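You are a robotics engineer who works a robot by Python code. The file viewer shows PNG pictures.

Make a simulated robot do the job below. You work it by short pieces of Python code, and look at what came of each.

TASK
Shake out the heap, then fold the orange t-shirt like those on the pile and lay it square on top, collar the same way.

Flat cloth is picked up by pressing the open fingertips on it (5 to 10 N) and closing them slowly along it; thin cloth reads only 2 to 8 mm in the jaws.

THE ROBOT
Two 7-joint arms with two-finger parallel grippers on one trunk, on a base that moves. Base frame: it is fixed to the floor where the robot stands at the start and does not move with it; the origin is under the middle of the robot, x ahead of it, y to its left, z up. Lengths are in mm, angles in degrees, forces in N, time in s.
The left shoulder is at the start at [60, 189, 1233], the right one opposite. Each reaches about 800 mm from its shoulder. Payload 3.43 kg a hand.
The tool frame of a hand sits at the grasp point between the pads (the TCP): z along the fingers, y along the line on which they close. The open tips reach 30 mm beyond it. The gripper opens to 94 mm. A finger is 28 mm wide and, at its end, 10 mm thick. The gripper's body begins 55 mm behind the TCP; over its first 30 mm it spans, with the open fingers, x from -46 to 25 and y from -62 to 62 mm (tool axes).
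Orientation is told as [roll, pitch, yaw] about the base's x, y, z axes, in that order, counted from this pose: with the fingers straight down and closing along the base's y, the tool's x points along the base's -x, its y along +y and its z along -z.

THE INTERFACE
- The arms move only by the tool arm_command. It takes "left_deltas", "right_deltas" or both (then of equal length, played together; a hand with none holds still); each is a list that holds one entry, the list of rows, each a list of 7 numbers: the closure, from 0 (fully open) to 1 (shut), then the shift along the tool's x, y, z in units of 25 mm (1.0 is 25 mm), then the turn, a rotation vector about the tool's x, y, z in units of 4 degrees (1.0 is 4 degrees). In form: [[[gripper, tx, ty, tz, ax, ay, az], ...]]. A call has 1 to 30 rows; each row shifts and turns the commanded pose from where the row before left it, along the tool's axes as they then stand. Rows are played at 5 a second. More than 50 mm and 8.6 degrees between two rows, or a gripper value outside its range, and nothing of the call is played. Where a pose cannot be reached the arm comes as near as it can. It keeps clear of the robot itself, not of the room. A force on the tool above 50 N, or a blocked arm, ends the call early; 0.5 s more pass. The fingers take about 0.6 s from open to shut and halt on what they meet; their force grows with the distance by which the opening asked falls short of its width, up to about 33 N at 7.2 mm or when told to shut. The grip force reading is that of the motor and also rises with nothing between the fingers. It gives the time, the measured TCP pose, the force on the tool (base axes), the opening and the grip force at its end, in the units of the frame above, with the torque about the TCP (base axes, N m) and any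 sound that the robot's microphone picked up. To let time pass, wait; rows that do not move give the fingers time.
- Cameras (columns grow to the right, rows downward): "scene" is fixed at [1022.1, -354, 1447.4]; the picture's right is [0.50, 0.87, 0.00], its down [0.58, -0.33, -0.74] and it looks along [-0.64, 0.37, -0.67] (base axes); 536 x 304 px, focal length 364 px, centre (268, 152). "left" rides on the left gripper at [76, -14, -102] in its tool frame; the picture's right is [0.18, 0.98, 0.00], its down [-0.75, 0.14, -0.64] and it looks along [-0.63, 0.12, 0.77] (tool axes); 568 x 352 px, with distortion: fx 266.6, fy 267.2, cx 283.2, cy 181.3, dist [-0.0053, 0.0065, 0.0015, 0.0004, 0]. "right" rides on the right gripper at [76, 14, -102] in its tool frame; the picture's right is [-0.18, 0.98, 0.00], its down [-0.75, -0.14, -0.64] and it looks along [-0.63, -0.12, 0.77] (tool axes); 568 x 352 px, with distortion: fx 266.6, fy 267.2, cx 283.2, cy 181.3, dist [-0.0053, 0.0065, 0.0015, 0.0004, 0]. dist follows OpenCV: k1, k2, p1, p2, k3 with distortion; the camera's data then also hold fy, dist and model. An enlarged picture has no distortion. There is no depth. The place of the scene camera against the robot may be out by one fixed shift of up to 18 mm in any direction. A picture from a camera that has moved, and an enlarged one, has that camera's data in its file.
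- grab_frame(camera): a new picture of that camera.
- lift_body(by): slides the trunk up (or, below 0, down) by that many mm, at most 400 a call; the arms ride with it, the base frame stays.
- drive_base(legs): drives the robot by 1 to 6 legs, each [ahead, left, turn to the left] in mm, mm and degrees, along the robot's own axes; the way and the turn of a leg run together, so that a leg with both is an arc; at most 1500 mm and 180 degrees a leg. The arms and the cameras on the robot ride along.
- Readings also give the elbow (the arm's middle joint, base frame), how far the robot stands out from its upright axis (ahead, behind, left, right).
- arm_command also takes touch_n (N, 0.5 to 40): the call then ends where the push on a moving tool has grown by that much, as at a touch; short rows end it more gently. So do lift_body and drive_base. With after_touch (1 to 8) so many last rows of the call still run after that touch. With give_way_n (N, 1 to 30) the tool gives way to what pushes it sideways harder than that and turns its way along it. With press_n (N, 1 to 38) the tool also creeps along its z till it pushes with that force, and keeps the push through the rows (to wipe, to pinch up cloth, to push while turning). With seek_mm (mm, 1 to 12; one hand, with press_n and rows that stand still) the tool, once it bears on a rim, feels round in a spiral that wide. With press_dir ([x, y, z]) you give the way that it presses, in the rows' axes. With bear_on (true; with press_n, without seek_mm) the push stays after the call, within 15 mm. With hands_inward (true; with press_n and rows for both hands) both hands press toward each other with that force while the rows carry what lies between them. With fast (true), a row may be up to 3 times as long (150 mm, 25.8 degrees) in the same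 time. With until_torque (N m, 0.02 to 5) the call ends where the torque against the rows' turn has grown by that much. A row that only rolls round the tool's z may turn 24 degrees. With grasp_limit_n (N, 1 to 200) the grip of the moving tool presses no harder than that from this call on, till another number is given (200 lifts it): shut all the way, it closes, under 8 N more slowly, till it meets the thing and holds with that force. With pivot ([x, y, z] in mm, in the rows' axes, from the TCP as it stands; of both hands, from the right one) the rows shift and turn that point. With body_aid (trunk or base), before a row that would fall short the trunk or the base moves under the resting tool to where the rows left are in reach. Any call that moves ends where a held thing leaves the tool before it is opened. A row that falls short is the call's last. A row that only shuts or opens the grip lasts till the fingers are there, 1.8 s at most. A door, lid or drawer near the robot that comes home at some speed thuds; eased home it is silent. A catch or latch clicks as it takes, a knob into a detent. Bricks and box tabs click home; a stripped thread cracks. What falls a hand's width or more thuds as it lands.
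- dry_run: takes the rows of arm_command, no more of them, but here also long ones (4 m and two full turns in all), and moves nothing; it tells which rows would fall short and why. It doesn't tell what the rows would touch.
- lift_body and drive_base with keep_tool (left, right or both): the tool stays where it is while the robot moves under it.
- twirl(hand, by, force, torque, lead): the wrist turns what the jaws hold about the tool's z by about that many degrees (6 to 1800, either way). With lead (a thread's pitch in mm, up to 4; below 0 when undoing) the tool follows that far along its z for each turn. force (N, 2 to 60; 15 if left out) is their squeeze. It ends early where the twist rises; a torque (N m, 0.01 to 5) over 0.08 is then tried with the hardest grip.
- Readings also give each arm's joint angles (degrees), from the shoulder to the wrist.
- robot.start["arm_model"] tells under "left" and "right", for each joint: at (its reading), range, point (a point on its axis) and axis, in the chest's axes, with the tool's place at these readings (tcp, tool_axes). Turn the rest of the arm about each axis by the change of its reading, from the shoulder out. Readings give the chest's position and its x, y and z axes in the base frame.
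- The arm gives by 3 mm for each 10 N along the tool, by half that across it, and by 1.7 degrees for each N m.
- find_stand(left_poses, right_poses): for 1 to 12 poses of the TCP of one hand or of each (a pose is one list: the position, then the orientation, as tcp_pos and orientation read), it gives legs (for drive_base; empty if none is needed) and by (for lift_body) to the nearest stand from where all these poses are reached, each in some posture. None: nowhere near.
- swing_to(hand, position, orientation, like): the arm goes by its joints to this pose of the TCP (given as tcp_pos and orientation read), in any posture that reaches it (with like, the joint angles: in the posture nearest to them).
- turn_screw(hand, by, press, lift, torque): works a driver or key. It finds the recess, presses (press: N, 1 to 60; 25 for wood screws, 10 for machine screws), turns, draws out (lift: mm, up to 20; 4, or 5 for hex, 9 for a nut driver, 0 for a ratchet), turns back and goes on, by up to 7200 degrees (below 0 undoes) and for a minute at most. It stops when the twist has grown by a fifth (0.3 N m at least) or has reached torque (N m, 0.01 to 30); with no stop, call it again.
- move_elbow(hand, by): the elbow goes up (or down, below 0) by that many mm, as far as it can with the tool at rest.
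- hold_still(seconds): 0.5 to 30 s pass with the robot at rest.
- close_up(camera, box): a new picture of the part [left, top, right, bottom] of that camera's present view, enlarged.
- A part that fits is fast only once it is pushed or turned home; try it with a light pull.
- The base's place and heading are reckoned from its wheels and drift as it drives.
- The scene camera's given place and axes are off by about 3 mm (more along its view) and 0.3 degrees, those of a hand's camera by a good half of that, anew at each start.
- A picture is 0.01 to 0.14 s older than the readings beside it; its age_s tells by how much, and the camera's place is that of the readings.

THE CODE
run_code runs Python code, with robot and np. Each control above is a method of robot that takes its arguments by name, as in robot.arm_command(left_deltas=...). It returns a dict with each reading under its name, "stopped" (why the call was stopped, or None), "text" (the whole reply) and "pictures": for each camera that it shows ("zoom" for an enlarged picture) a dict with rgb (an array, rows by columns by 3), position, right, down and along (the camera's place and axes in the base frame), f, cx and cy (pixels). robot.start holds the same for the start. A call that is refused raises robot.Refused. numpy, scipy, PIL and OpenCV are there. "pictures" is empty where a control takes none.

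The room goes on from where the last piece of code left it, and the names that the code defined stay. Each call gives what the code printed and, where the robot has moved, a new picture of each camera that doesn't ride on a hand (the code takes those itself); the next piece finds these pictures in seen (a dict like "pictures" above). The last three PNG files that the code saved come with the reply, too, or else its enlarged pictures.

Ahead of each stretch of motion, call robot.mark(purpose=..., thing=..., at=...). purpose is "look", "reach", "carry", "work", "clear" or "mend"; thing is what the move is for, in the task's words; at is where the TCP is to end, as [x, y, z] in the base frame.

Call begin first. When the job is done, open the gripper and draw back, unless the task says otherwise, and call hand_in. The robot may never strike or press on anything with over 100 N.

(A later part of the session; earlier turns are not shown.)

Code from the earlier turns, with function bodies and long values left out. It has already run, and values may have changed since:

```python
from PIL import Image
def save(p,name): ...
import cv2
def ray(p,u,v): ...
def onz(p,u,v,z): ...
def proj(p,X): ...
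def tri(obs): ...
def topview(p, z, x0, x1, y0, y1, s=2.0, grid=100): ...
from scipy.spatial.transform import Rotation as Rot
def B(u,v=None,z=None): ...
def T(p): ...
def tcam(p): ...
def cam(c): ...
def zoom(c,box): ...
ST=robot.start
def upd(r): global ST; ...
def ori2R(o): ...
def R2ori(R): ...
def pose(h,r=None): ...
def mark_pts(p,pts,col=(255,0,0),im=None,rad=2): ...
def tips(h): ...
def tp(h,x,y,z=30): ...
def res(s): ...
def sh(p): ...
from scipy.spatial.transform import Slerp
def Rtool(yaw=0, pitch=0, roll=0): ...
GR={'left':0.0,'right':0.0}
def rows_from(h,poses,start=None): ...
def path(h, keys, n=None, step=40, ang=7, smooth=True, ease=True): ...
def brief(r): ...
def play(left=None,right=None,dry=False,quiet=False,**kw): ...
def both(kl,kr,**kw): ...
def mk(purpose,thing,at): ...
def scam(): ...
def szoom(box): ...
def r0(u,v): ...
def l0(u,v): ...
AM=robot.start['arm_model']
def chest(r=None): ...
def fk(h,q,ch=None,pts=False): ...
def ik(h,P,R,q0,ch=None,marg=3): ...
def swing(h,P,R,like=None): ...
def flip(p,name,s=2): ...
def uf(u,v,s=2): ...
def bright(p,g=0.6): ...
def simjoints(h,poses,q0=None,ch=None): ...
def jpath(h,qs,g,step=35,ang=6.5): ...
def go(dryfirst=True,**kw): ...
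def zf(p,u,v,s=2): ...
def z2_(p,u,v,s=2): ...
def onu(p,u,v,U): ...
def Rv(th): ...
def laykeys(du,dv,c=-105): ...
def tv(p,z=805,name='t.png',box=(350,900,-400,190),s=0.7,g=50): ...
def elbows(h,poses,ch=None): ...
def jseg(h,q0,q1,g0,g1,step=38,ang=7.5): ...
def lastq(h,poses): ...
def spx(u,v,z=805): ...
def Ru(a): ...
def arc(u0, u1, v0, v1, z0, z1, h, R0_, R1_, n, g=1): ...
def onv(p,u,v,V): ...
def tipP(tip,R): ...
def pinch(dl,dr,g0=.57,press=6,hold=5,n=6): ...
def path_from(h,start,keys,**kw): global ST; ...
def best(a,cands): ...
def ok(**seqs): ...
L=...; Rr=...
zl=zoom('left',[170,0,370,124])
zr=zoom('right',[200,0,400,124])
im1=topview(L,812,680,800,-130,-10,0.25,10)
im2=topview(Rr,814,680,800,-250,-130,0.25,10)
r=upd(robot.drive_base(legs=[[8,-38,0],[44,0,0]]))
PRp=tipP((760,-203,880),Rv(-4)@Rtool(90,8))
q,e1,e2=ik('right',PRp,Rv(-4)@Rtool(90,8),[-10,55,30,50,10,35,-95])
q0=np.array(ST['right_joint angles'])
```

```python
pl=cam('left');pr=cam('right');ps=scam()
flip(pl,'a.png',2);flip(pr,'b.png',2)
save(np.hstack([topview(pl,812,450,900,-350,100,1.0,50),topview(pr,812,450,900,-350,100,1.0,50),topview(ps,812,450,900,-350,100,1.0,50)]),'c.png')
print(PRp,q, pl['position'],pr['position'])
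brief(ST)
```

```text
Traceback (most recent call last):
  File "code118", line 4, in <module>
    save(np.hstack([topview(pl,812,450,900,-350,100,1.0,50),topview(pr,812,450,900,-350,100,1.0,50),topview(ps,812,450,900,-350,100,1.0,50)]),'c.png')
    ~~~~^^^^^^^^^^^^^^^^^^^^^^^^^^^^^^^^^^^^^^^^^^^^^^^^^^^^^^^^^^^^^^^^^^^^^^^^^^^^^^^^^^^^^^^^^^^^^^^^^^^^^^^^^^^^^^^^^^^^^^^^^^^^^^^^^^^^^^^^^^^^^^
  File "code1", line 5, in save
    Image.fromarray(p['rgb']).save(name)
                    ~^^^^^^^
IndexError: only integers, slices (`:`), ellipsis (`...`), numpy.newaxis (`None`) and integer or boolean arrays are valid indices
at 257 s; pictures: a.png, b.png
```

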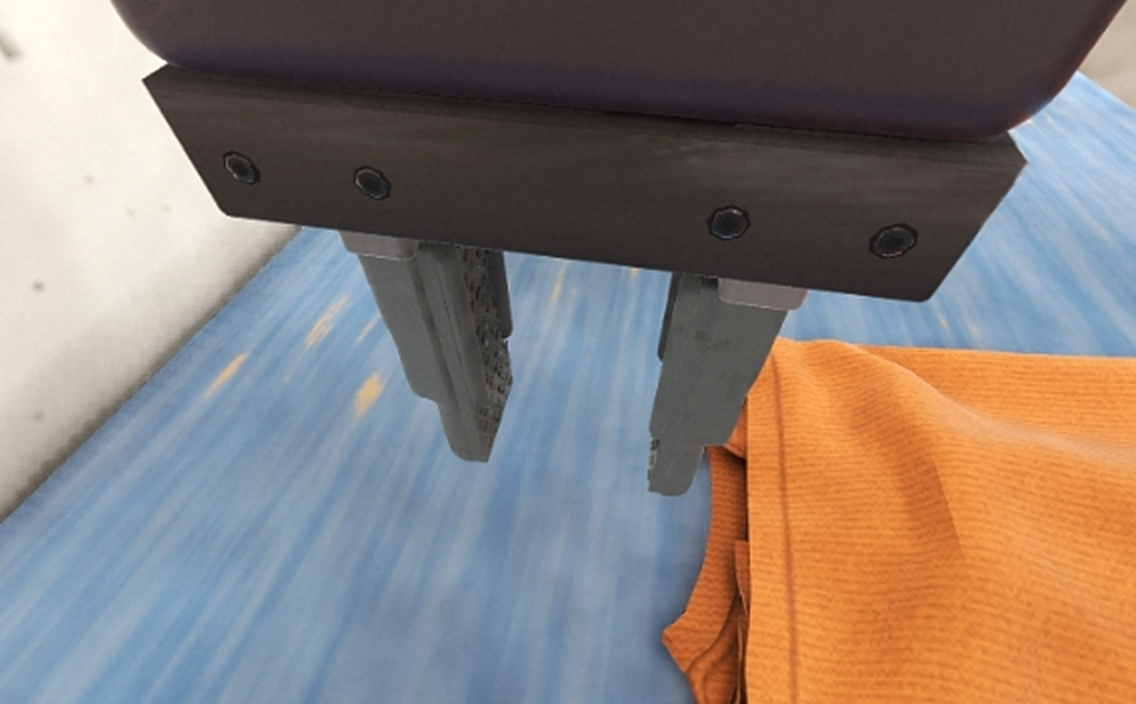

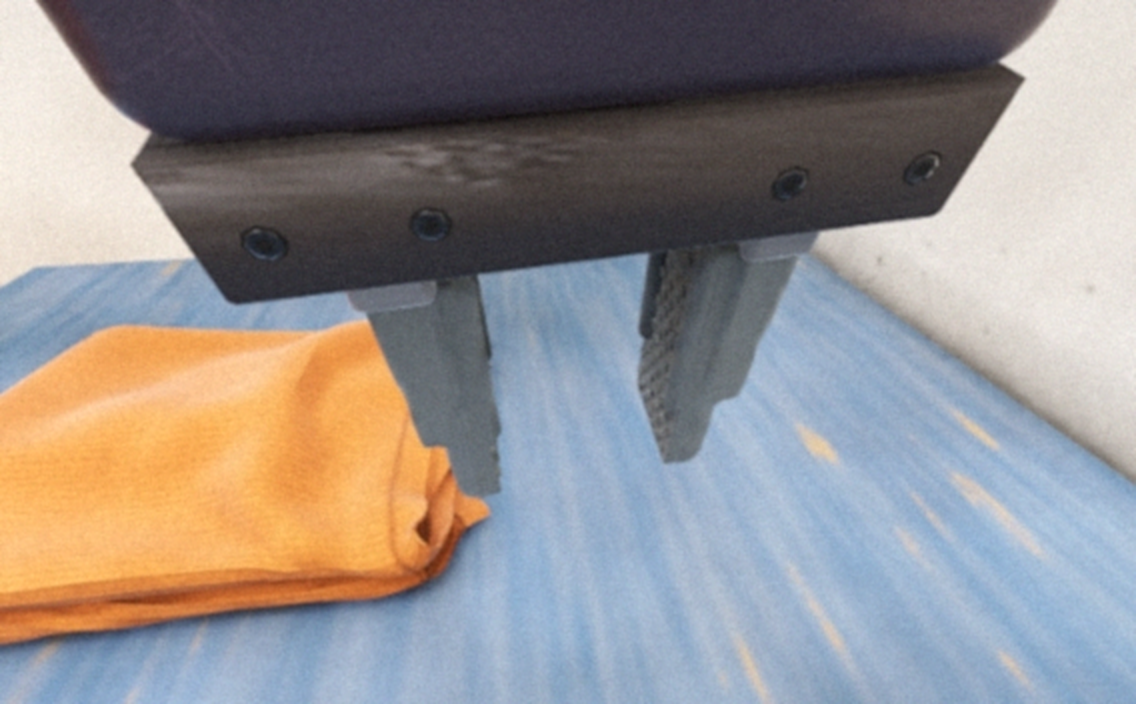

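```python
def sv(a,n): Image.fromarray(a).save(n)
sv(np.hstack([topview(pl,812,450,900,-350,100,1.0,50),topview(pr,812,450,900,-350,100,1.0,50),topview(ps,812,450,900,-350,100,1.0,50)]),'c.png')
Image.fromarray(ps['rgb']).resize((1072,608),Image.LANCZOS).save('d.png')
print(PRp,q, pl['position'],pr['position'])
brief(ST)
```

```text
[ 762.07232826 -207.17519303  909.63567476] [-10.47075049  56.92482549  29.4513698   51.88562055  12.21479383
  44.72931599 -87.84249191] [ 7.84444856e+02 -6.05957590e-01  1.01170000e+03] [ 785.36257745 -352.37724378  996.2       ]
t 256.7 stop None
 left P [805.1 -87.4 919.8] z-axis [ 0.07 -0.1  -0.99] y-axis [ 1.   -0.    0.07] F [ 0.1 -0.6 -0.2] w 42.1 gf 0.0 J [-13, 75, -8, 72, 8, 37, -84]
 right P [ 803.7 -247.2  922.1] z-axis [ 0.06  0.31 -0.95] y-axis [-1.   -0.01 -0.07] F [0.4 0.2 0.3] w 42.1 gf 0.1 J [-2, 78, -17, 82, -149, -37, 66]
 chest [ 226. -141. 1229.] ['stops so far: 2']
at 257 s; pictures: c.png, d.png
```

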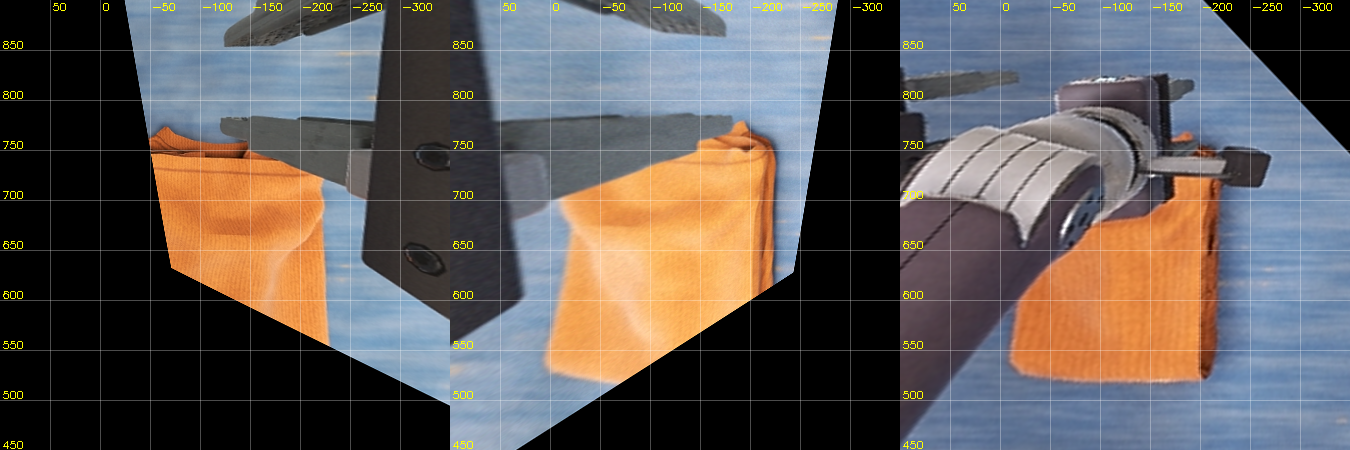

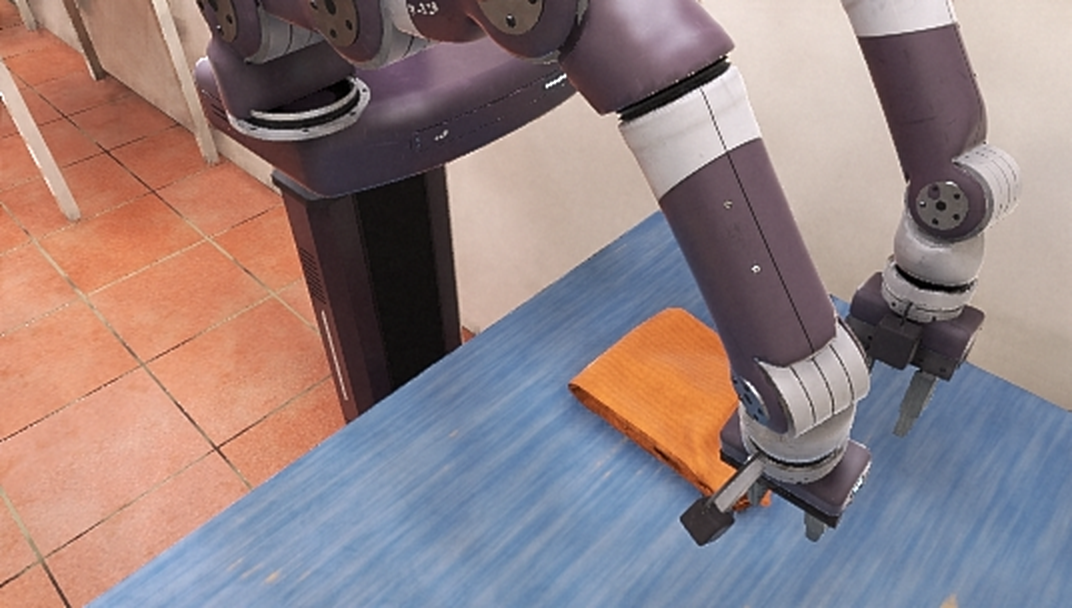

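```python
C0,CR0=chest()
print(C0,CR0.round(2))
def Rz(a): return Rot.from_euler('z',a,degrees=True).as_matrix()
RLg=Rv(-12)@Rtool(-90,5); RRg=Rv(-12)@Rtool(90,6)
print(RLg[:,2],RRg[:,2])
def simseq(h,q0,items):
    q=np.array(q0,float)
    prev=None
    for name,P,R,ch in items:
        if prev is not None:
            # interpolate in chest frame
            P0,R0_,ch0=prev
            a=ch0[1].T@(P0-ch0[0]);b=ch[1].T@(P-ch[0]);sl=Slerp([0,1],Rot.from_matrix([ch0[1].T@R0_,ch[1].T@R]))
            for t in np.linspace(0,1,7)[1:-1]:
                q,e1,e2=ik(h,ch[0]+ch[1]@(a+(b-a)*t),ch[1]@sl(t).as_matrix(),q,ch)
        q,e1,e2=ik(h,np.array(P,float),R,q,ch);pts=fk(h,q,ch,pts=True)[2]
        print(h,name,q.round().astype(int).tolist(),round(e1,1),round(e2,1),'elbow',pts[3].round(),'wrist',pts[5].round())
        prev=(np.array(P,float),R,ch)
for hd,bp in ((-60,(230,-520)),(-45,(200,-600))):
    chA=(C0,CR0);chB=(C0+[0,0,150],CR0);chC=(np.array([bp[0],bp[1],C0[2]+180]),Rz(hd)@CR0);chD=(np.array([bp[0],bp[1],C0[2]+60]),Rz(hd)@CR0)
    for h,q0,v,uu,Rg,yw in (('left',ST['left_joint angles'],-57,635,RLg,-90),('right',q,-203,489,RRg,90),('right',ST['right_joint angles'],-203,489,RRg,90)):
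        R1=Rtool(yw,5)
        items=[('grasp',tipP((730,v,803),Rg),Rg,chA),('lift',tipP((600,v,1060),R1),R1,chB),
         ('over',tipP((uu,-950,1120),Rz(-90)@R1),Rz(-90)@R1,chC),
         ('lay',tipP((uu,-770,880),Rz(-90)@Rv(30)@R1),Rz(-90)@Rv(30)@R1,chC),('lay low',tipP((uu,-770,880),Rz(-90)@Rv(30)@R1),Rz(-90)@Rv(30)@R1,chD)]
        simseq(h,q0,items)
    print()
```

```text
[ 226.12495139 -140.87613836 1229.3       ] [[ 1.   -0.01  0.  ]
 [ 0.01  1.   -0.  ]
 [-0.    0.    1.  ]]
[-0.20712052 -0.08715574 -0.97442545] [-0.20677273  0.10452846 -0.97278921]
left grasp [-10, 86, -6, 66, 10, 46, -87] 0.0 0.0 elbow [ 600.   -6. 1235.] wrist [ 779.  -37. 1032.]
left lift [-15, 41, 16, 115, 36, 8, -110] 0.0 0.0 elbow [ 530.  -18. 1557.] wrist [ 600.  -37. 1294.]
left over [-4, 68, -5, 69, 6, 50, -120] 0.0 0.0 elbow [ 557. -749. 1509.] wrist [ 655. -950. 1354.]
left lay [14, 58, 92, 5, 40, 21, -169] 10.6 15.2 elbow [ 551. -607. 1338.] wrist [ 652. -711. 1108.]
left lay low [15, 23, 92, 39, 39, 23, -169] 14.3 15.4 elbow [ 558. -611. 1335.] wrist [ 662. -715. 1106.]
right grasp [-11, 73, 24, 43, 11, 50, -85] 0.0 0.0 elbow [ 584. -268. 1219.] wrist [ 779. -228. 1032.]
right lift [-18, 21, 51, 91, 17, 16, -88] 0.0 0.0 elbow [ 494. -259. 1543.] wrist [ 600. -224. 1294.]
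right over [-22, 42, 31, 67, 5, 36, -41] 0.0 0.0 elbow [ 310. -829. 1540.] wrist [ 469. -950. 1354.]
right lay [-62, 72, 66, 18, -60, 35, 54] 0.0 0.0 elbow [ 327. -658. 1316.] wrist [ 469. -653. 1083.]
right lay low [-62, 38, 81, 35, -57, 37, 50] 0.0 0.0 elbow [ 316. -658. 1309.] wrist [ 469. -653. 1083.]
right grasp [-10, 88, -12, 73, -161, -41, 86] 3.0 5.1 elbow [ 602. -274. 1243.] wrist [ 770. -244. 1030.]
right lift [-18, 52, -4, 125, -138, -7, 67] 0.0 0.0 elbow [ 537. -245. 1559.] wrist [ 600. -223. 1294.]
right over [-20, 62, -12, 98, -161, -27, 124] 3.0 5.9 elbow [ 314. -847. 1561.] wrist [ 447. -957. 1350.]
right lay [-62, 99, -9, 85, -90, 30, 89] 0.0 0.0 elbow [ 412. -655. 1349.] wrist [ 469. -653. 1083.]
right lay low [-62, 78, -9, 107, -90, 30, 89] 0.0 0.0 elbow [ 412. -655. 1349.] wrist [ 469. -653. 1083.]

left grasp [-10, 86, -6, 66, 10, 46, -87] 0.0 0.0 elbow [ 600.   -6. 1235.] wrist [ 779.  -37. 1032.]
left lift [-15, 41, 16, 115, 36, 8, -110] 0.0 0.0 elbow [ 530.  -18. 1557.] wrist [ 600.  -37. 1294.]
left over [-13, 67, -4, 70, 6, 50, -126] 0.0 0.0 elbow [ 537. -763. 1513.] wrist [ 655. -950. 1354.]
left lay [8, 61, 87, 5, 33, 25, -169] 11.2 16.9 elbow [ 529. -623. 1334.] wrist [ 652. -716. 1108.]
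left lay low [9, 27, 92, 31, 32, 30, -169] 14.8 16.2 elbow [ 532. -620. 1323.] wrist [ 665. -716. 1105.]
right grasp [-11, 73, 24, 43, 11, 50, -85] 0.0 0.0 elbow [ 584. -268. 1219.] wrist [ 779. -228. 1032.]
right lift [-18, 21, 51, 91, 17, 16, -88] 0.0 0.0 elbow [ 494. -259. 1543.] wrist [ 600. -224. 1294.]
right over [-19, 30, 37, 84, 5, 24, -31] 0.0 0.0 elbow [ 324. -880. 1575.] wrist [ 469. -950. 1354.]
right lay [-63, 74, 60, 24, -51, 40, 62] 0.0 0.0 elbow [ 339. -697. 1319.] wrist [ 469. -653. 1083.]
right lay low [-63, 41, 73, 41, -49, 41, 60] 0.0 0.0 elbow [ 331. -700. 1314.] wrist [ 469. -653. 1083.]
right grasp [-10, 88, -12, 73, -161, -41, 86] 3.0 5.1 elbow [ 602. -274. 1243.] wrist [ 770. -244. 1030.]
right lift [-18, 52, -4, 125, -138, -7, 67] 0.0 0.0 elbow [ 537. -245. 1559.] wrist [ 600. -223. 1294.]
right over [-17, 55, -12, 116, -161, -16, 134] 1.7 3.2 elbow [ 343. -897. 1592.] wrist [ 458. -956. 1352.]
right lay [-63, 100, -11, 84, -71, 32, 87] 0.0 0.0 elbow [ 407. -674. 1348.] wrist [ 469. -653. 1083.]
right lay low [-63, 79, -11, 106, -71, 32, 87] 0.0 0.0 elbow [ 408. -674. 1348.] wrist [ 469. -653. 1083.]
at 257 s; pictures: none, as the robot has not moved
```

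```python
print(np.array(AM['left']['range']).round().tolist()); print(np.array(AM['left']['axis']).round(2).tolist());print(np.array(AM['left']['point']).round().tolist(),AM['left']['at'])
def best(h,P,R,ch,seeds):
    o=[ik(h,P,R,s,ch) for s in seeds]; o.sort(key=lambda x:x[1]+3*x[2]); return o[0]
sl_=[[0,60,10,70,20,30,-140]];sr_=[[-40,60,10,70,-30,30,10]]
for yw in (90,75):
  for hd,bp in ((-60,(230,-520)),(-60,(260,-460)),(-75,(260,-480)),(-75,(260,-420)),(-90,(260,-480)),(-45,(260,-480))):
    s='%d %s %s:'%(yw,hd,bp)
    for name,v,z,tr,dz in (('over',-950,1120,0,180),('touch',-940,1095,10,180),('lay20',-770,880,20,60),('lay35',-770,880,35,60),('lay45',-770,880,45,60)):
        ch=(np.array([bp[0],bp[1],C0[2]+dz]),Rz(hd)@CR0)
        s+='\n   '+name
        for h,uu,y,sd in (('left',635,-yw,sl_),('right',489,yw,sr_)):
            R=Rz(-90)@Rv(tr)@Rtool(y,5)
            qq,e1,e2=best(h,tipP((uu,v,z),R),R,ch,sd)
            s+=' | %s %.0f %.0f'%(qq.round().astype(int).tolist(),e1,e2)
    print(s)
print((Rz(-90)@Rv(30)@Rtool(-90,5))[:,2])
```

```text
[[-129.0, 129.0], [-18.0, 155.0], [-26.0, 95.0], [2.0, 147.0], [-164.0, 164.0], [-115.0, 55.0], [-172.0, 172.0]]
[[-0.0, 0.0, 1.0], [-0.02, 1.0, 0.0], [-0.02, 1.0, 0.0], [-0.02, 1.0, 0.0], [-0.78, -0.02, 0.62], [-0.02, 1.0, -0.0], [-0.0, 0.0, 1.0]]
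[[58.0, 189.0, -100.0], [58.0, 189.0, 0.0], [137.0, 190.0, 138.0], [259.0, 193.0, 246.0], [348.0, 194.0, 220.0], [492.0, 197.0, 105.0], [492.0, 197.0, 35.0]] [1.14, 29.83, 6.39, 92.26, 0.25, 51.51, -1.73]
90 -60 (230, -520):
   over | [-4, 64, 4, 63, 6, 51, -120] 0 0 | [-22, 50, 14, 80, 6, 33, -42] 0 0
   touch | [-2, 57, 11, 75, 18, 32, -134] 0 0 | [-28, 51, 14, 88, -18, 19, -16] 0 0
   lay20 | [14, 23, 92, 41, 38, 22, -169] 5 6 | [-56, 42, 57, 63, -62, 22, 54] 0 0
   lay35 | [15, 24, 92, 38, 40, 24, -169] 19 20 | [-64, 51, 50, 65, -74, 37, 73] 0 0
   lay45 | [16, 26, 92, 34, 42, 27, -169] 29 29 | [-69, 60, 42, 66, -76, 47, 78] 0 0
90 -60 (260, -460):
   over | [-10, 77, -12, 61, 6, 52, -114] 5 4 | [-14, 53, 12, 75, 6, 36, -50] 0 0
   touch | [-8, 66, 6, 62, 13, 39, -123] 0 0 | [-19, 52, 13, 85, -13, 20, -30] 0 0
   lay20 | [6, 26, 92, 35, 46, 21, -169] 2 2 | [-46, 35, 69, 58, -67, 20, 50] 0 0
   lay35 | [6, 28, 92, 32, 48, 22, -169] 16 16 | [-55, 42, 65, 60, -85, 34, 74] 0 0
   lay45 | [7, 30, 92, 28, 49, 24, -169] 27 25 | [-60, 52, 55, 64, -88, 45, 83] 0 0
90 -75 (260, -480):
   over | [8, 58, 8, 71, 7, 45, -118] 0 0 | [-31, 62, 7, 64, 5, 44, -48] 0 0
   touch | [10, 53, 14, 81, 20, 26, -134] 0 0 | [-35, 59, 10, 74, -10, 28, -32] 0 0
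   lay20 | [25, 18, 92, 50, 41, 18, -169] 7 8 | [-59, 45, 53, 61, -63, 20, 44] 0 0
   lay35 | [26, 19, 92, 48, 43, 19, -169] 21 22 | [-67, 49, 55, 59, -81, 34, 67] 0 0
   lay45 | [26, 20, 92, 46, 44, 20, -169] 30 32 | [-72, 58, 47, 61, -86, 45, 76] 0 0
90 -75 (260, -420):
   over | [5, 75, -12, 64, 6, 52, -114] 3 3 | [-26, 78, -12, 57, 5, 52, -51] 2 1
   touch | [7, 63, 7, 66, 14, 36, -124] 0 0 | [-30, 67, 5, 61, -6, 36, -41] 0 0
   lay20 | [20, 24, 92, 38, 46, 20, -169] 3 3 | [-51, 50, 46, 61, -62, 18, 34] 0 0
   lay35 | [21, 26, 92, 36, 48, 21, -169] 17 17 | [-58, 50, 56, 54, -84, 32, 61] 0 0
   lay45 | [22, 28, 92, 33, 49, 23, -169] 27 26 | [-63, 57, 49, 57, -92, 42, 72] 0 0
90 -90 (260, -480):
   over | [26, 50, 12, 83, 7, 37, -123] 0 0 | [-44, 79, -12, 56, 4, 52, -48] 3 2
   touch | [29, 45, 20, 90, 27, 21, -145] 0 0 | [-47, 69, 4, 58, -7, 38, -38] 0 0
   lay20 | [53, 57, 23, 115, -41, -30, -106] 0 0 | [-69, 56, 38, 64, -58, 20, 33] 0 0
   lay35 | [64, 60, 29, 112, -50, -46, -112] 0 0 | [-76, 55, 48, 56, -80, 33, 59] 0 0
   lay45 | [72, 65, 31, 109, -59, -54, -115] 0 0 | [-80, 62, 43, 57, -87, 43, 69] 0 0
90 -45 (260, -480):
   over | [-24, 80, -12, 54, 6, 52, -114] 12 8 | [0, 41, 20, 90, 8, 25, -52] 0 0
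   touch | [-22, 76, 0, 49, 11, 48, -121] 0 0 | [-6, 45, 15, 101, -29, 10, -12] 0 0
   lay20 | [-9, 33, 84, 34, 46, 22, -169] 0 0 | [-38, 22, 87, 56, -70, 21, 60] 0 0
   lay35 | [-8, 35, 92, 20, 48, 26, -169] 14 12 | [-48, 35, 74, 64, -84, 35, 84] 0 0
   lay45 | [-6, 40, 92, 12, 49, 30, -169] 26 20 | [-54, 47, 61, 69, -85, 46, 91] 0 0
75 -60 (230, -520):
   over | [-4, 63, 5, 65, 7, 49, -106] 0 0 | [-23, 50, 13, 81, 3, 31, -25] 0 0
   touch | [-1, 57, 11, 76, 20, 30, -121] 0 0 | [-28, 50, 15, 87, -22, 19, 3] 0 0
   lay20 | [16, 22, 92, 43, 51, 22, -169] 4 4 | [-57, 41, 60, 60, -61, 24, 69] 0 0
   lay35 | [19, 26, 92, 36, 51, 29, -169] 18 17 | [-65, 51, 53, 61, -73, 39, 86] 0 0
   lay45 | [22, 32, 92, 29, 51, 36, -169] 29 25 | [-70, 60, 44, 63, -75, 49, 92] 0 0
75 -60 (260, -460):
   over | [-9, 77, -12, 61, 6, 52, -99] 4 3 | [-15, 53, 12, 77, 4, 35, -33] 0 0
   touch | [-7, 65, 6, 64, 15, 37, -110] 0 0 | [-20, 52, 13, 85, -17, 19, -10] 0 0
   lay20 | [7, 25, 91, 39, 60, 19, -169] 0 0 | [-47, 34, 73, 54, -66, 22, 64] 0 0
   lay35 | [9, 29, 92, 32, 60, 25, -169] 15 13 | [-55, 42, 68, 56, -83, 36, 87] 0 0
   lay45 | [12, 34, 92, 25, 60, 31, -169] 26 22 | [-60, 52, 58, 61, -87, 46, 96] 0 0
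75 -75 (260, -480):
   over | [8, 57, 8, 73, 7, 43, -104] 0 0 | [-31, 61, 7, 66, 3, 42, -31] 0 0
   touch | [10, 52, 14, 83, 23, 24, -122] 0 0 | [-35, 58, 10, 75, -13, 27, -14] 0 0
   lay20 | [27, 18, 92, 51, 54, 19, -169] 6 6 | [-60, 44, 58, 57, -62, 22, 58] 0 0
   lay35 | [30, 21, 92, 46, 53, 25, -169] 20 20 | [-68, 49, 58, 55, -80, 36, 81] 0 0
   lay45 | [33, 25, 92, 41, 53, 30, -169] 30 29 | [-72, 57, 50, 58, -85, 46, 89] 0 0
75 -75 (260, -420):
   over | [5, 75, -12, 64, 6, 52, -100] 2 1 | [-27, 78, -12, 57, 3, 52, -35] 1 1
   touch | [8, 63, 8, 68, 16, 34, -111] 0 0 | [-30, 67, 5, 62, -8, 35, -23] 0 0
   lay20 | [22, 24, 92, 41, 60, 19, -169] 1 1 | [-52, 48, 52, 56, -61, 20, 49] 0 0
   lay35 | [24, 27, 92, 36, 59, 25, -169] 16 15 | [-59, 50, 59, 50, -83, 33, 74] 0 0
   lay45 | [27, 31, 92, 29, 59, 30, -169] 27 23 | [-63, 57, 53, 53, -91, 44, 86] 0 0
75 -90 (260, -480):
   over | [26, 49, 12, 85, 9, 35, -109] 0 0 | [-44, 79, -12, 56, 3, 52, -32] 2 1
   touch | [30, 45, 20, 91, 32, 19, -135] 0 0 | [-48, 68, 4, 59, -9, 37, -21] 0 0
   lay20 | [54, 58, 23, 116, -41, -32, -92] 0 0 | [-70, 54, 43, 59, -58, 22, 48] 0 0
   lay35 | [65, 61, 28, 113, -51, -48, -98] 0 0 | [-77, 55, 51, 52, -79, 35, 72] 0 0
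   lay45 | [55, 22, 92, 47, 47, 31, -169] 32 32 | [-81, 61, 46, 53, -86, 45, 83] 0 0
75 -45 (260, -480):
   over | [-24, 80, -12, 54, 6, 52, -100] 10 7 | [-1, 41, 19, 92, 6, 24, -34] 0 0
   touch | [-22, 75, 1, 51, 13, 46, -107] 0 0 | [-6, 41, 23, 97, -35, 10, 10] 0 0
   lay20 | [-9, 35, 75, 45, 60, 19, -169] 0 0 | [-39, 21, 89, 53, -68, 22, 74] 0 0
   lay35 | [-5, 35, 92, 22, 60, 27, -169] 11 9 | [-49, 35, 76, 60, -82, 37, 97] 0 0
   lay45 | [-2, 42, 92, 11, 61, 35, -169] 24 17 | [-55, 47, 64, 65, -83, 47, 104] 0 0
[-0.08715574 -0.49809735 -0.86272992]
at 257 s; pictures: none, as the robot has not moved
```

```python
def rel(P,R,ch):
    # pose for chest ch -> equivalent pose for the present chest
    C,CR=chest()
    return C+CR@ch[1].T@(np.array(P,float)-ch[0]), CR@ch[1].T@R
def dry(h,poses):
    rows=rows_from(h,poses)
    return robot.dry_run(**{h+'_deltas':[rows]})['text']
def seqA(h,yw,hd,bp,tr0,tr1,tin=5,dzl=120):
    s=-1 if h=='left' else 1; v=-57 if h=='left' else -203; uu=635 if h=='left' else 489
    chB=(C0+[0,0,150],CR0);chC=(np.array([bp[0],bp[1],C0[2]+150]),Rz(hd)@CR0);chD=(np.array([bp[0],bp[1],C0[2]+dzl]),Rz(hd)@CR0)
    Rb=Ru(s*5)@Rtool(s*yw); Re=Ru(s*tin)@Rtool(s*yw)
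    out=[(tipP((750,v,803),Rv(-12)@Rb),Rv(-12)@Rb,1)]
    out.append((tipP((700,v,920),Rb),Rb,1))
    out.append((*rel(tipP((680,v,1125),Rv(tr0)@Rb),Rv(tr0)@Rb,chB),1))
    R=Rz(-90)@Rv(tr0)@Rb;out.append((*rel(tipP((uu,-960,1125),R),R,chC),1))
    for t in np.linspace(0,1,7):
        R=Rz(-90)@Rv(tr0+(tr1-tr0)*t)@(Re if t>0.4 else Rb)
        out.append((*rel(tipP((uu,-960+210*t,1095-215*t),R),R,chD),1))
    R=Rz(-90)@Rv(tr1)@Re
    out.append((*rel(tipP((uu,-700,885),R),R,chD),.5));out.append((*rel(tipP((uu,-680,960),R),R,chD),.5))
    return out
for yw,hd,bp,tr0,tr1,tin,dzl in ((75,-50,(260,-480),10,20,5,150),(75,-50,(260,-480),10,20,0,150),(75,-50,(260,-480),10,20,0,60),(75,-50,(260,-420),15,25,0,60),(75,-45,(260,-420),15,25,0,0),(80,-75,(260,-480),50,45,5,150),(80,-60,(260,-520),50,45,5,150)):
    print(yw,hd,bp,tr0,tr1,tin,dzl,dry('left',seqA('left',yw,hd,bp,tr0,tr1,tin,dzl))[:600],'\n')
```

```text
75 -50 (260, -480) 10 20 5 150 left hand would fall short: row 12, 13 (row 12: joint 3, 7 at its end (1 is at the shoulder); short by 18.0 mm and 0.0 degrees; another posture of the arm reaches the last pose; with body_aid the robot looks for a place from which the rows are in reach) 

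75 -50 (260, -480) 10 20 0 150 left hand would fall short: row 12, 13 (row 12: joint 3, 7 at its end (1 is at the shoulder); short by 35.0 mm and 0.0 degrees; another posture of the arm reaches the last pose; with body_aid the robot looks for a place from which the rows are in reach) 

75 -50 (260, -480) 10 20 0 60 left hand would fall short: row 5, 12, 13 (row 5: joint 6 at its end (1 is at the shoulder); short by 28.0 mm and 0.0 degrees; another posture of the arm reaches the last pose; with body_aid the robot looks for a place from which the rows are in reach) 

75 -50 (260, -420) 15 25 0 60 left hand would fall short: row 4, 5, 6, 12, 13 (row 4: joint 6 at its end (1 is at the shoulder); short by 16.0 mm and 3.0 degrees; another posture of the arm reaches the last pose; with body_aid the robot looks for a place from which the rows are in reach) 

75 -45 (260, -420) 15 25 0 0 left hand would fall short: row 4, 5, 6 (row 4: joint 6 at its end (1 is at the shoulder); short by 32.0 mm and 5.0 degrees; another posture of the arm reaches the last pose; with body_aid the robot looks for a place from which the rows are in reach) 

80 -75 (260, -480) 50 45 5 150 every row is in reach 

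80 -60 (260, -520) 50 45 5 150 every row is in reach
at 257 s; pictures: scene
```

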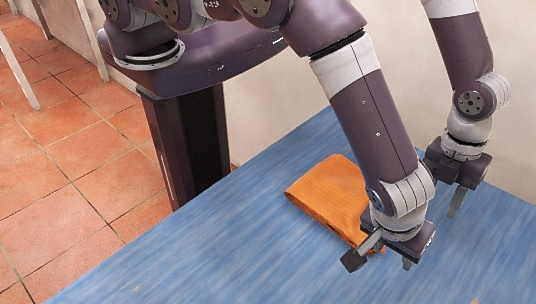

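```python
def seqB(h,yw,hd,bp,tr0,tr1,tg,tin=5,dzl=150,back=-12):
    s=-1 if h=='left' else 1; v=-57 if h=='left' else -203; uu=635 if h=='left' else 489
    chB=(C0+[0,0,150],CR0);chC=(np.array([bp[0],bp[1],C0[2]+150]),Rz(hd)@CR0);chD=(np.array([bp[0],bp[1],C0[2]+dzl]),Rz(hd)@CR0)
    Rb=Ru(s*tg)@Rtool(s*yw); Re=Ru(s*tin)@Rtool(s*yw)
    out=[(tipP((757,v,803),Rv(back)@Rb),Rv(back)@Rb,1)]
    out.append((tipP((700,v,920),Rv(10)@Rb),Rv(10)@Rb,1))
    out.append((*rel(tipP((680,v,1125),Rv(tr0)@Rb),Rv(tr0)@Rb,chB),1))
    R=Rz(-90)@Rv(tr0)@Re;out.append((*rel(tipP((uu,-960,1125),R),R,chC),1))
    for t in np.linspace(0,1,7):
        R=Rz(-90)@Rv(tr0+(tr1-tr0)*t)@Re
        out.append((*rel(tipP((uu,-960+210*t,1095-215*t),R),R,chD),1))
    R=Rz(-90)@Rv(tr1)@Re
    out.append((*rel(tipP((uu,-700,885),R),R,chD),.5));out.append((*rel(tipP((uu,-680,960),R),R,chD),.5))
    return out
for tg in (6,7,8,9,10):
    print(tg,dry('right',seqB('right',80,-75,(260,-480),50,45,tg))[:300],'\n')
a=zoom('right',(300,20,440,140));b=zoom('left',(130,0,290,140))
flip(a,'a.png',2);flip(b,'b.png',2)
```

```text
6 right hand would fall short: row 1, 2, 9, 10, 11, 12, 13 (row 1: joint 5 at its end (1 is at the shoulder); short by 41.0 mm and 9.0 degrees; the last pose is in reach with the trunk moved by -550.0 mm; with body_aid the robot looks for a place from which the rows are in reach) 

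7 right hand would fall short: row 1, 2, 3, 9, 10, 11, 12, 13 (row 1: joint 5 at its end (1 is at the shoulder); short by 35.0 mm and 8.0 degrees; the last pose is in reach with the trunk moved by -550.0 mm; with body_aid the robot looks for a place from which the rows are in reach) 

8 right hand would fall short: row 1, 3, 9, 10, 11, 12, 13 (row 1: joint 5 at its end (1 is at the shoulder); short by 29.0 mm and 7.0 degrees; the last pose is in reach with the trunk moved by -550.0 mm; with body_aid the robot looks for a place from which the rows are in reach) 

9 right hand would fall short: row 1, 3, 9, 10, 11, 12, 13 (row 1: joint 3, 5 at its end (1 is at the shoulder); short by 11.0 mm and 3.0 degrees; the last pose is in reach with the trunk moved by -550.0 mm; with body_aid the robot looks for a place from which the rows are in reach) 

10 right hand would fall short: row 1, 3, 9, 10, 11, 12, 13 (row 1: joint 5 at its end (1 is at the shoulder); short by 10.0 mm and 2.0 degrees; the last pose is in reach with the trunk moved by -550.0 mm; with body_aid the robot looks for a place from which the rows are in reach)
at 257 s; pictures: scene, a.png, b.png
```

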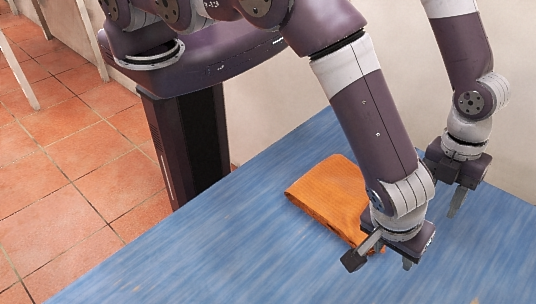

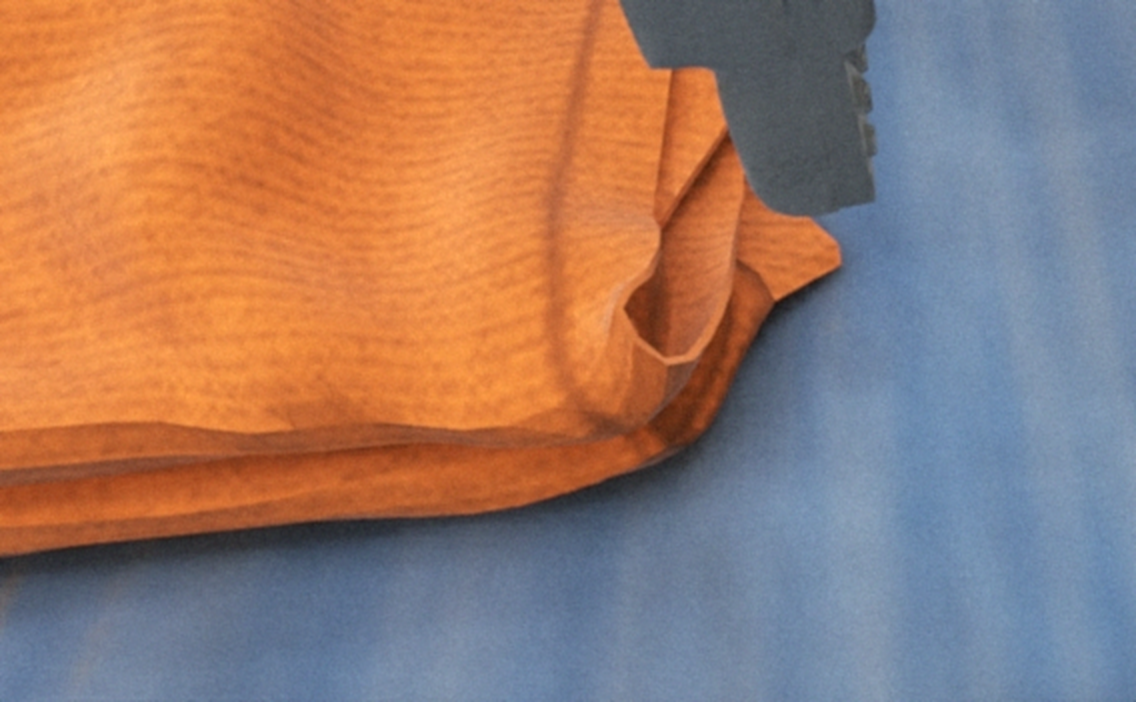

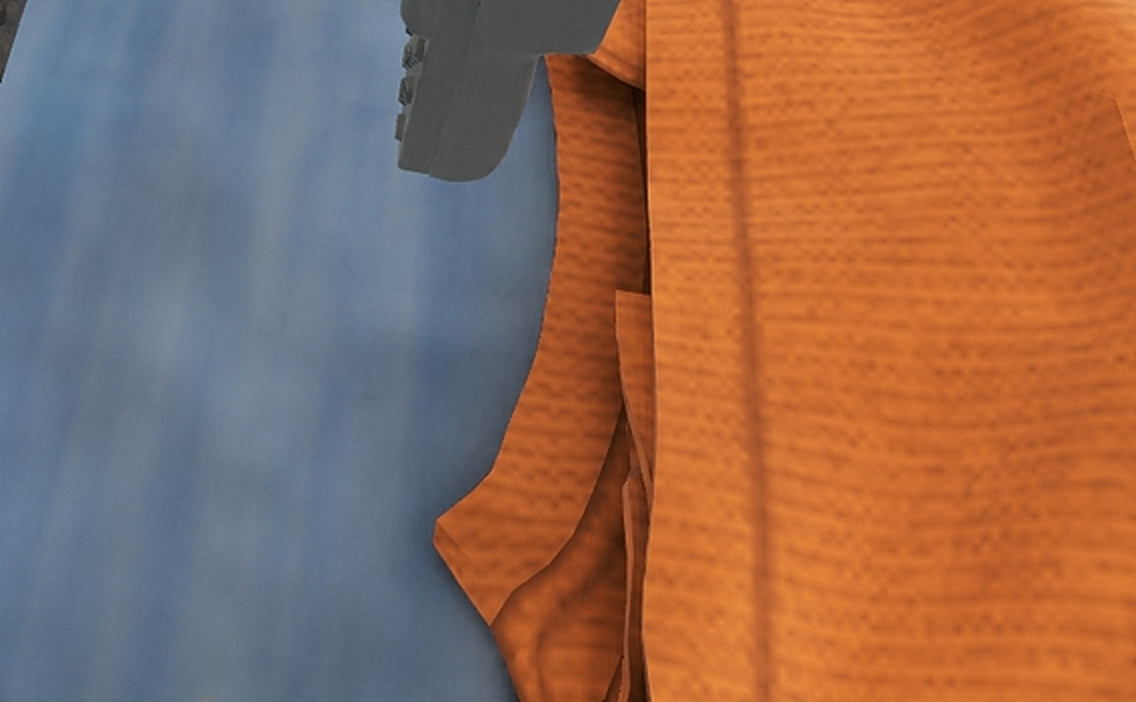

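```python
RLg=Rv(-12)@Ru(-5)@Rtool(-85); RRg=Rv(-12)@Ru(5)@Rtool(85)
print(RLg.round(2),RRg.round(2))
gO=1-59/94
PLp=tipP((753,-57,850),RLg); PRp=tipP((762,-203,865),RRg)
qr,e1,e2=ik('right',PRp,RRg,q);print(qr.round(),e1,e2)
q0=np.array(ST['right_joint angles'],float)
for t in np.linspace(0,1,9):
    P,R=fk('right',q0+(qr-q0)*t);print((P+30*R[:,2]).round(),R[:,2].round(2),R[:,0].round(2))
print(ok(left=path('left',[(PLp,RLg,gO)],step=30)))
```

```text
[[-0.1   0.97 -0.21]
 [ 0.99  0.09 -0.09]
 [-0.07 -0.21 -0.97]] [[-0.1  -0.97 -0.21]
 [-0.99  0.09  0.09]
 [-0.07  0.21 -0.97]]
[-11.  82. -12.  67.   9.  52. -79.] 2.2416633301487114 1.7358961846618997
[ 804. -238.  894.] [ 0.06  0.31 -0.95] [ 0.04 -0.95 -0.31]
[ 866. -216.  908.] [ 0.32  0.36 -0.88] [ 0.09 -0.93 -0.35]
[ 916. -223.  922.] [ 0.52  0.28 -0.81] [ 0.07 -0.95 -0.29]
[ 944. -249.  928.] [ 0.63  0.13 -0.77] [-0.02 -0.98 -0.18]
[ 943. -280.  921.] [ 0.62 -0.05 -0.79] [-0.14 -0.99 -0.05]
[ 916. -299.  903.] [ 0.49 -0.18 -0.85] [-0.23 -0.97  0.07]
[ 869. -295.  881.] [ 0.29 -0.21 -0.93] [-0.24 -0.96  0.14]
[ 814. -263.  864.] [ 0.05 -0.11 -0.99] [-0.19 -0.98  0.1 ]
[ 761. -203.  865.] [-0.18  0.09 -0.98] [-0.1  -0.99 -0.07]
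True
at 257 s; pictures: scene
```

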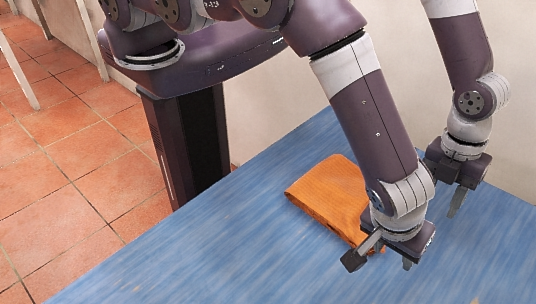

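```python
mk('reach','orange t-shirt, collar corners',tipP((750,-57,806),RLg))
Rh=Rv(-8)@Ru(-5)@Rtool(-85)
r=go(left=path('left',[(tipP((753,-57,855),Rh),Rh,gO)],step=30))
Rh=Rv(-6)@Ru(5)@Rtool(85);PRp=tipP((762,-203,870),Rh)
qr,e1,e2=ik('right',PRp,Rh,q);print(qr.round(),e1,e2)
mk('reach','orange t-shirt, collar corners',tipP((756,-203,810),RRg))
r=swing('right',PRp,Rh,qr)
pl=cam('left');pr=cam('right');flip(pl,'a.png');flip(pr,'b.png')
```

```text
t 258.1 stop None
 left P [757.8 -54.8 884.5] z-axis [-0.14 -0.09 -0.99] y-axis [ 0.99  0.09 -0.15] F [ 0.2  0.1 -0.2] w 58.9 gf 0.0 J [-10, 78, -6, 71, 9, 45, -82]
 right P [ 803.9 -247.   922. ] z-axis [ 0.06  0.31 -0.95] y-axis [-1.   -0.01 -0.07] F [-0.   0.3  0.2] w 42.1 gf 0.1 J [-2, 78, -17, 81, -149, -37, 66]
 chest [ 226. -141. 1229.] ["left joints allow a turn about the tool's z of: [90.0, -250.0]", 'stops so far: 2']
[-12.  62.  26.  48.   8.  49. -78.] 0.0019466503390290636 0.0013021232640374
t 261.8 stop None
 left P [757.5 -54.4 885. ] z-axis [-0.14 -0.09 -0.99] y-axis [ 0.99  0.09 -0.15] F [ 0.1  0.4 -0.6] w 58.9 gf 0.1 J [-10, 78, -13, 77, 9, 46, -82]
 right P [ 765.4 -205.   899.4] z-axis [-0.11  0.09 -0.99] y-axis [-0.99  0.08  0.11] F [-0.1  0.3 -0.4] w 42.1 gf 0.1 J [-12, 84, -28, 83, 8, 46, -79]
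 chest [ 226. -140. 1210.] ['stops so far: 2']
at 262 s; pictures: scene, a.png, b.png
```

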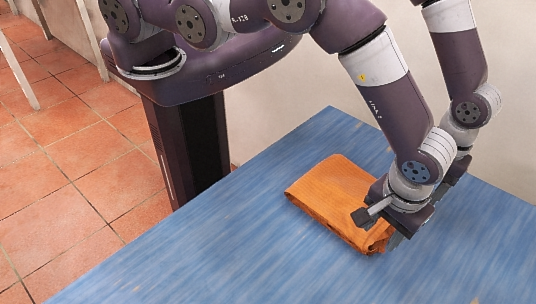

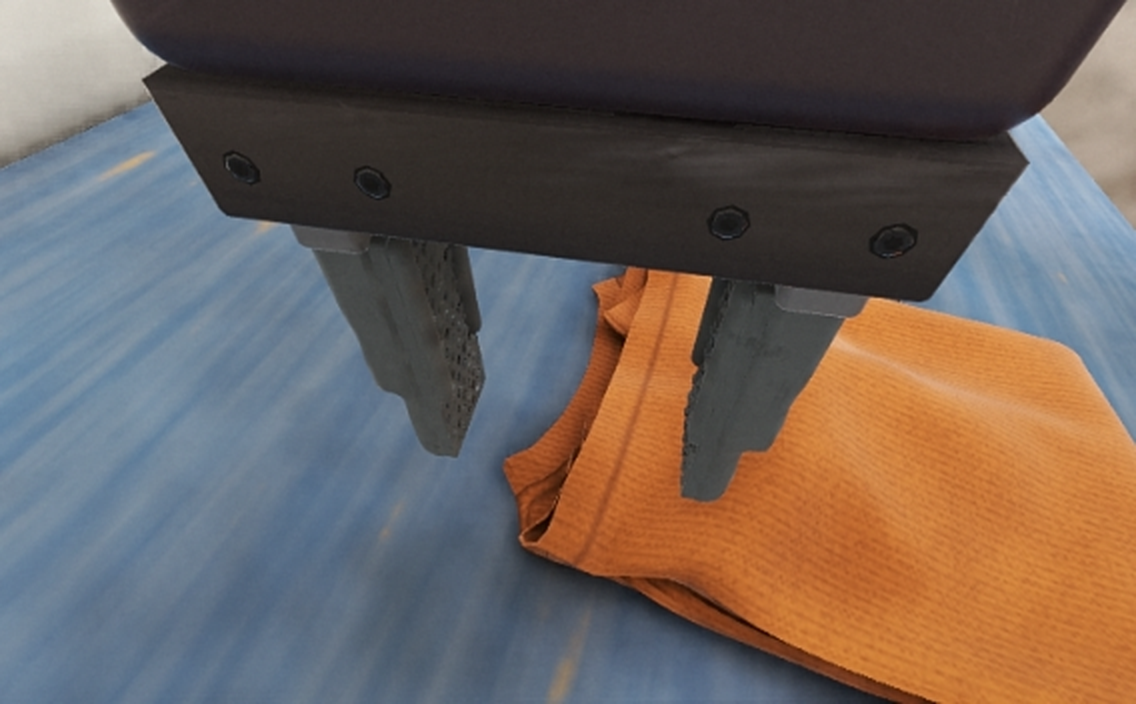

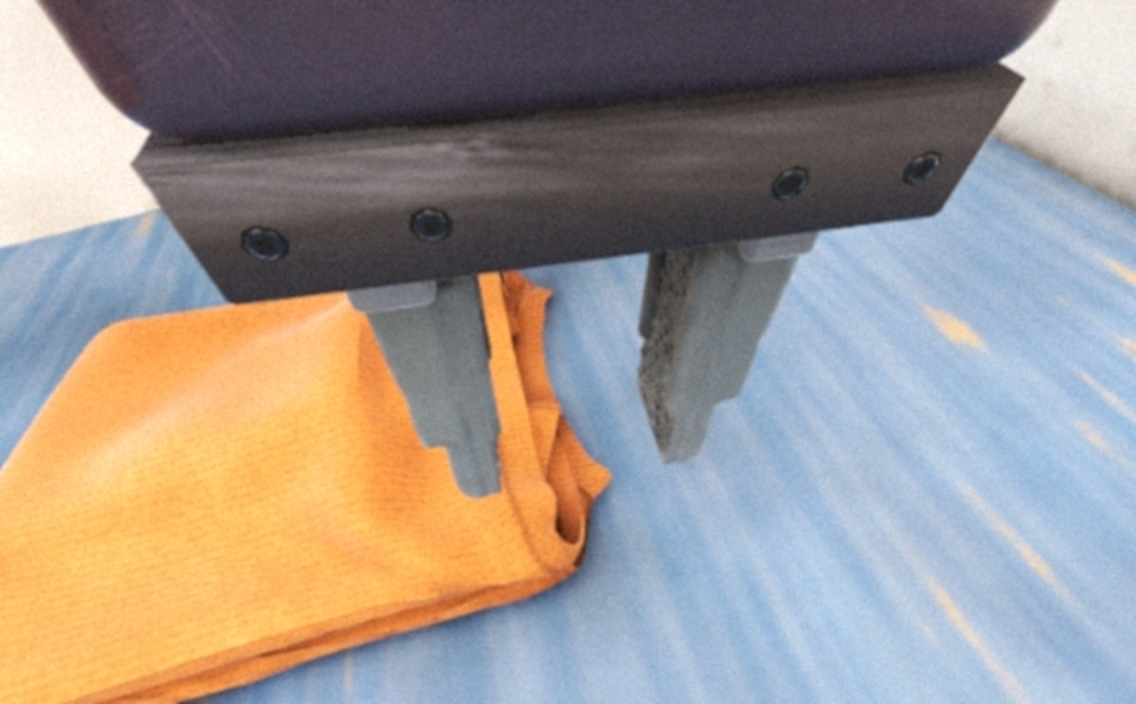

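```python
def foot(p,tip,R,w,name,s=2):
    im=np.ascontiguousarray(cv2.resize(p['rgb'],None,fx=s,fy=s,interpolation=cv2.INTER_CUBIC))
    for sg in (-1,1):
        pts=np.array([np.array(tip)+R[:,0]*a+R[:,1]*sg*(w/2+b) for a,b in ((-14,0),(14,0),(14,10),(-14,10))])
        uv,d=proj(p,pts);cv2.polylines(im,[((uv+.5)*s).round().astype(np.int32)],True,(0,255,0),1)
    Image.fromarray(im[::-1,::-1]).save(name)
foot(pl,(747,-57,807),RLg,59,'a.png');foot(pr,(753,-203,810),RRg,59,'b.png')
for tr0,tr1 in ((50,45),(35,45),(20,45),(30,40)):
  for hd,bp in ((-75,(260,-480)),(-60,(260,-520))):
    print(tr0,tr1,hd,'R',dry('right',seqB('right',85,hd,bp,tr0,tr1,5))[:200]);print('     L',dry('left',seqB('left',85,hd,bp,tr0,tr1,5))[:200])
```

```text
50 45 -75 R right hand would fall short: row 4, 9, 10, 11, 12, 13 (row 4: the arm would meet the other arm; short by 18.0 mm and 2.0 degrees; the last pose is in reach with the trunk moved by -550.0 mm; with body
     L every row is in reach
50 45 -60 R right hand would fall short: row 7, 10, 11, 12, 13 (row 7: the arm would meet the other arm; short by 14.0 mm and 0.0 degrees; the last pose is in reach with the trunk moved by -550.0 mm; with body_ai
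     L every row is in reach
35 45 -75 R right hand would fall short: row 4, 10, 11, 12, 13 (row 4: the arm would meet the other arm; short by 26.0 mm and 2.0 degrees; the last pose is in reach with the trunk moved by -550.0 mm; with body_ai
     L every row is in reach
35 45 -60 R right hand would fall short: row 9, 10, 11, 12, 13 (row 9: the arm would meet the other arm; short by 51.0 mm and 2.0 degrees; the last pose is in reach with the trunk moved by -550.0 mm; with body_ai
     L every row is in reach
20 45 -75 R right hand would fall short: row 4, 5, 6, 10, 11, 12, 13 (row 4: the arm would meet the other arm; short by 33.0 mm and 3.0 degrees; the last pose is in reach with the trunk moved by -550.0 mm; with b
     L left hand would fall short: row 7, 8, 9, 10, 11, 12, 13 (row 7: joint 3, 7 at its end (1 is at the shoulder); short by 4.0 mm and 1.0 degrees; another posture of the arm reaches the last pose; with bo
20 45 -60 R right hand would fall short: row 10, 11, 12, 13 (row 10: the arm would meet the robot's body; short by 30.0 mm and 2.0 degrees; the last pose is in reach with the trunk moved by -550.0 mm; with body_a
     L left hand would fall short: row 8, 9, 10, 11, 12, 13 (row 8: joint 3, 7 at its end (1 is at the shoulder); short by 49.0 mm and 4.0 degrees; another posture of the arm reaches the last pose; with body
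30 40 -75 R right hand would fall short: row 4, 5, 6, 7, 8, 9, 10, 11, 12, 13 (row 4: the arm would meet the other arm; short by 28.0 mm and 2.0 degrees; the last pose is in reach with the trunk moved by -550.0 m
     L every row is in reach
30 40 -60 R right hand would fall short: row 8, 11, 12, 13 (row 8: the arm would meet the other arm; short by 9.0 mm and 0.0 degrees; the last pose is in reach with the trunk moved by -550.0 mm; with body_aid the
     L left hand would fall short: row 7, 8, 9, 10, 11, 12, 13 (row 7: joint 3, 7 at its end (1 is at the shoulder); short by 33.0 mm and 2.0 degrees; another posture of the arm reaches the last pose; with b
at 262 s; pictures: scene, a.png, b.png
```

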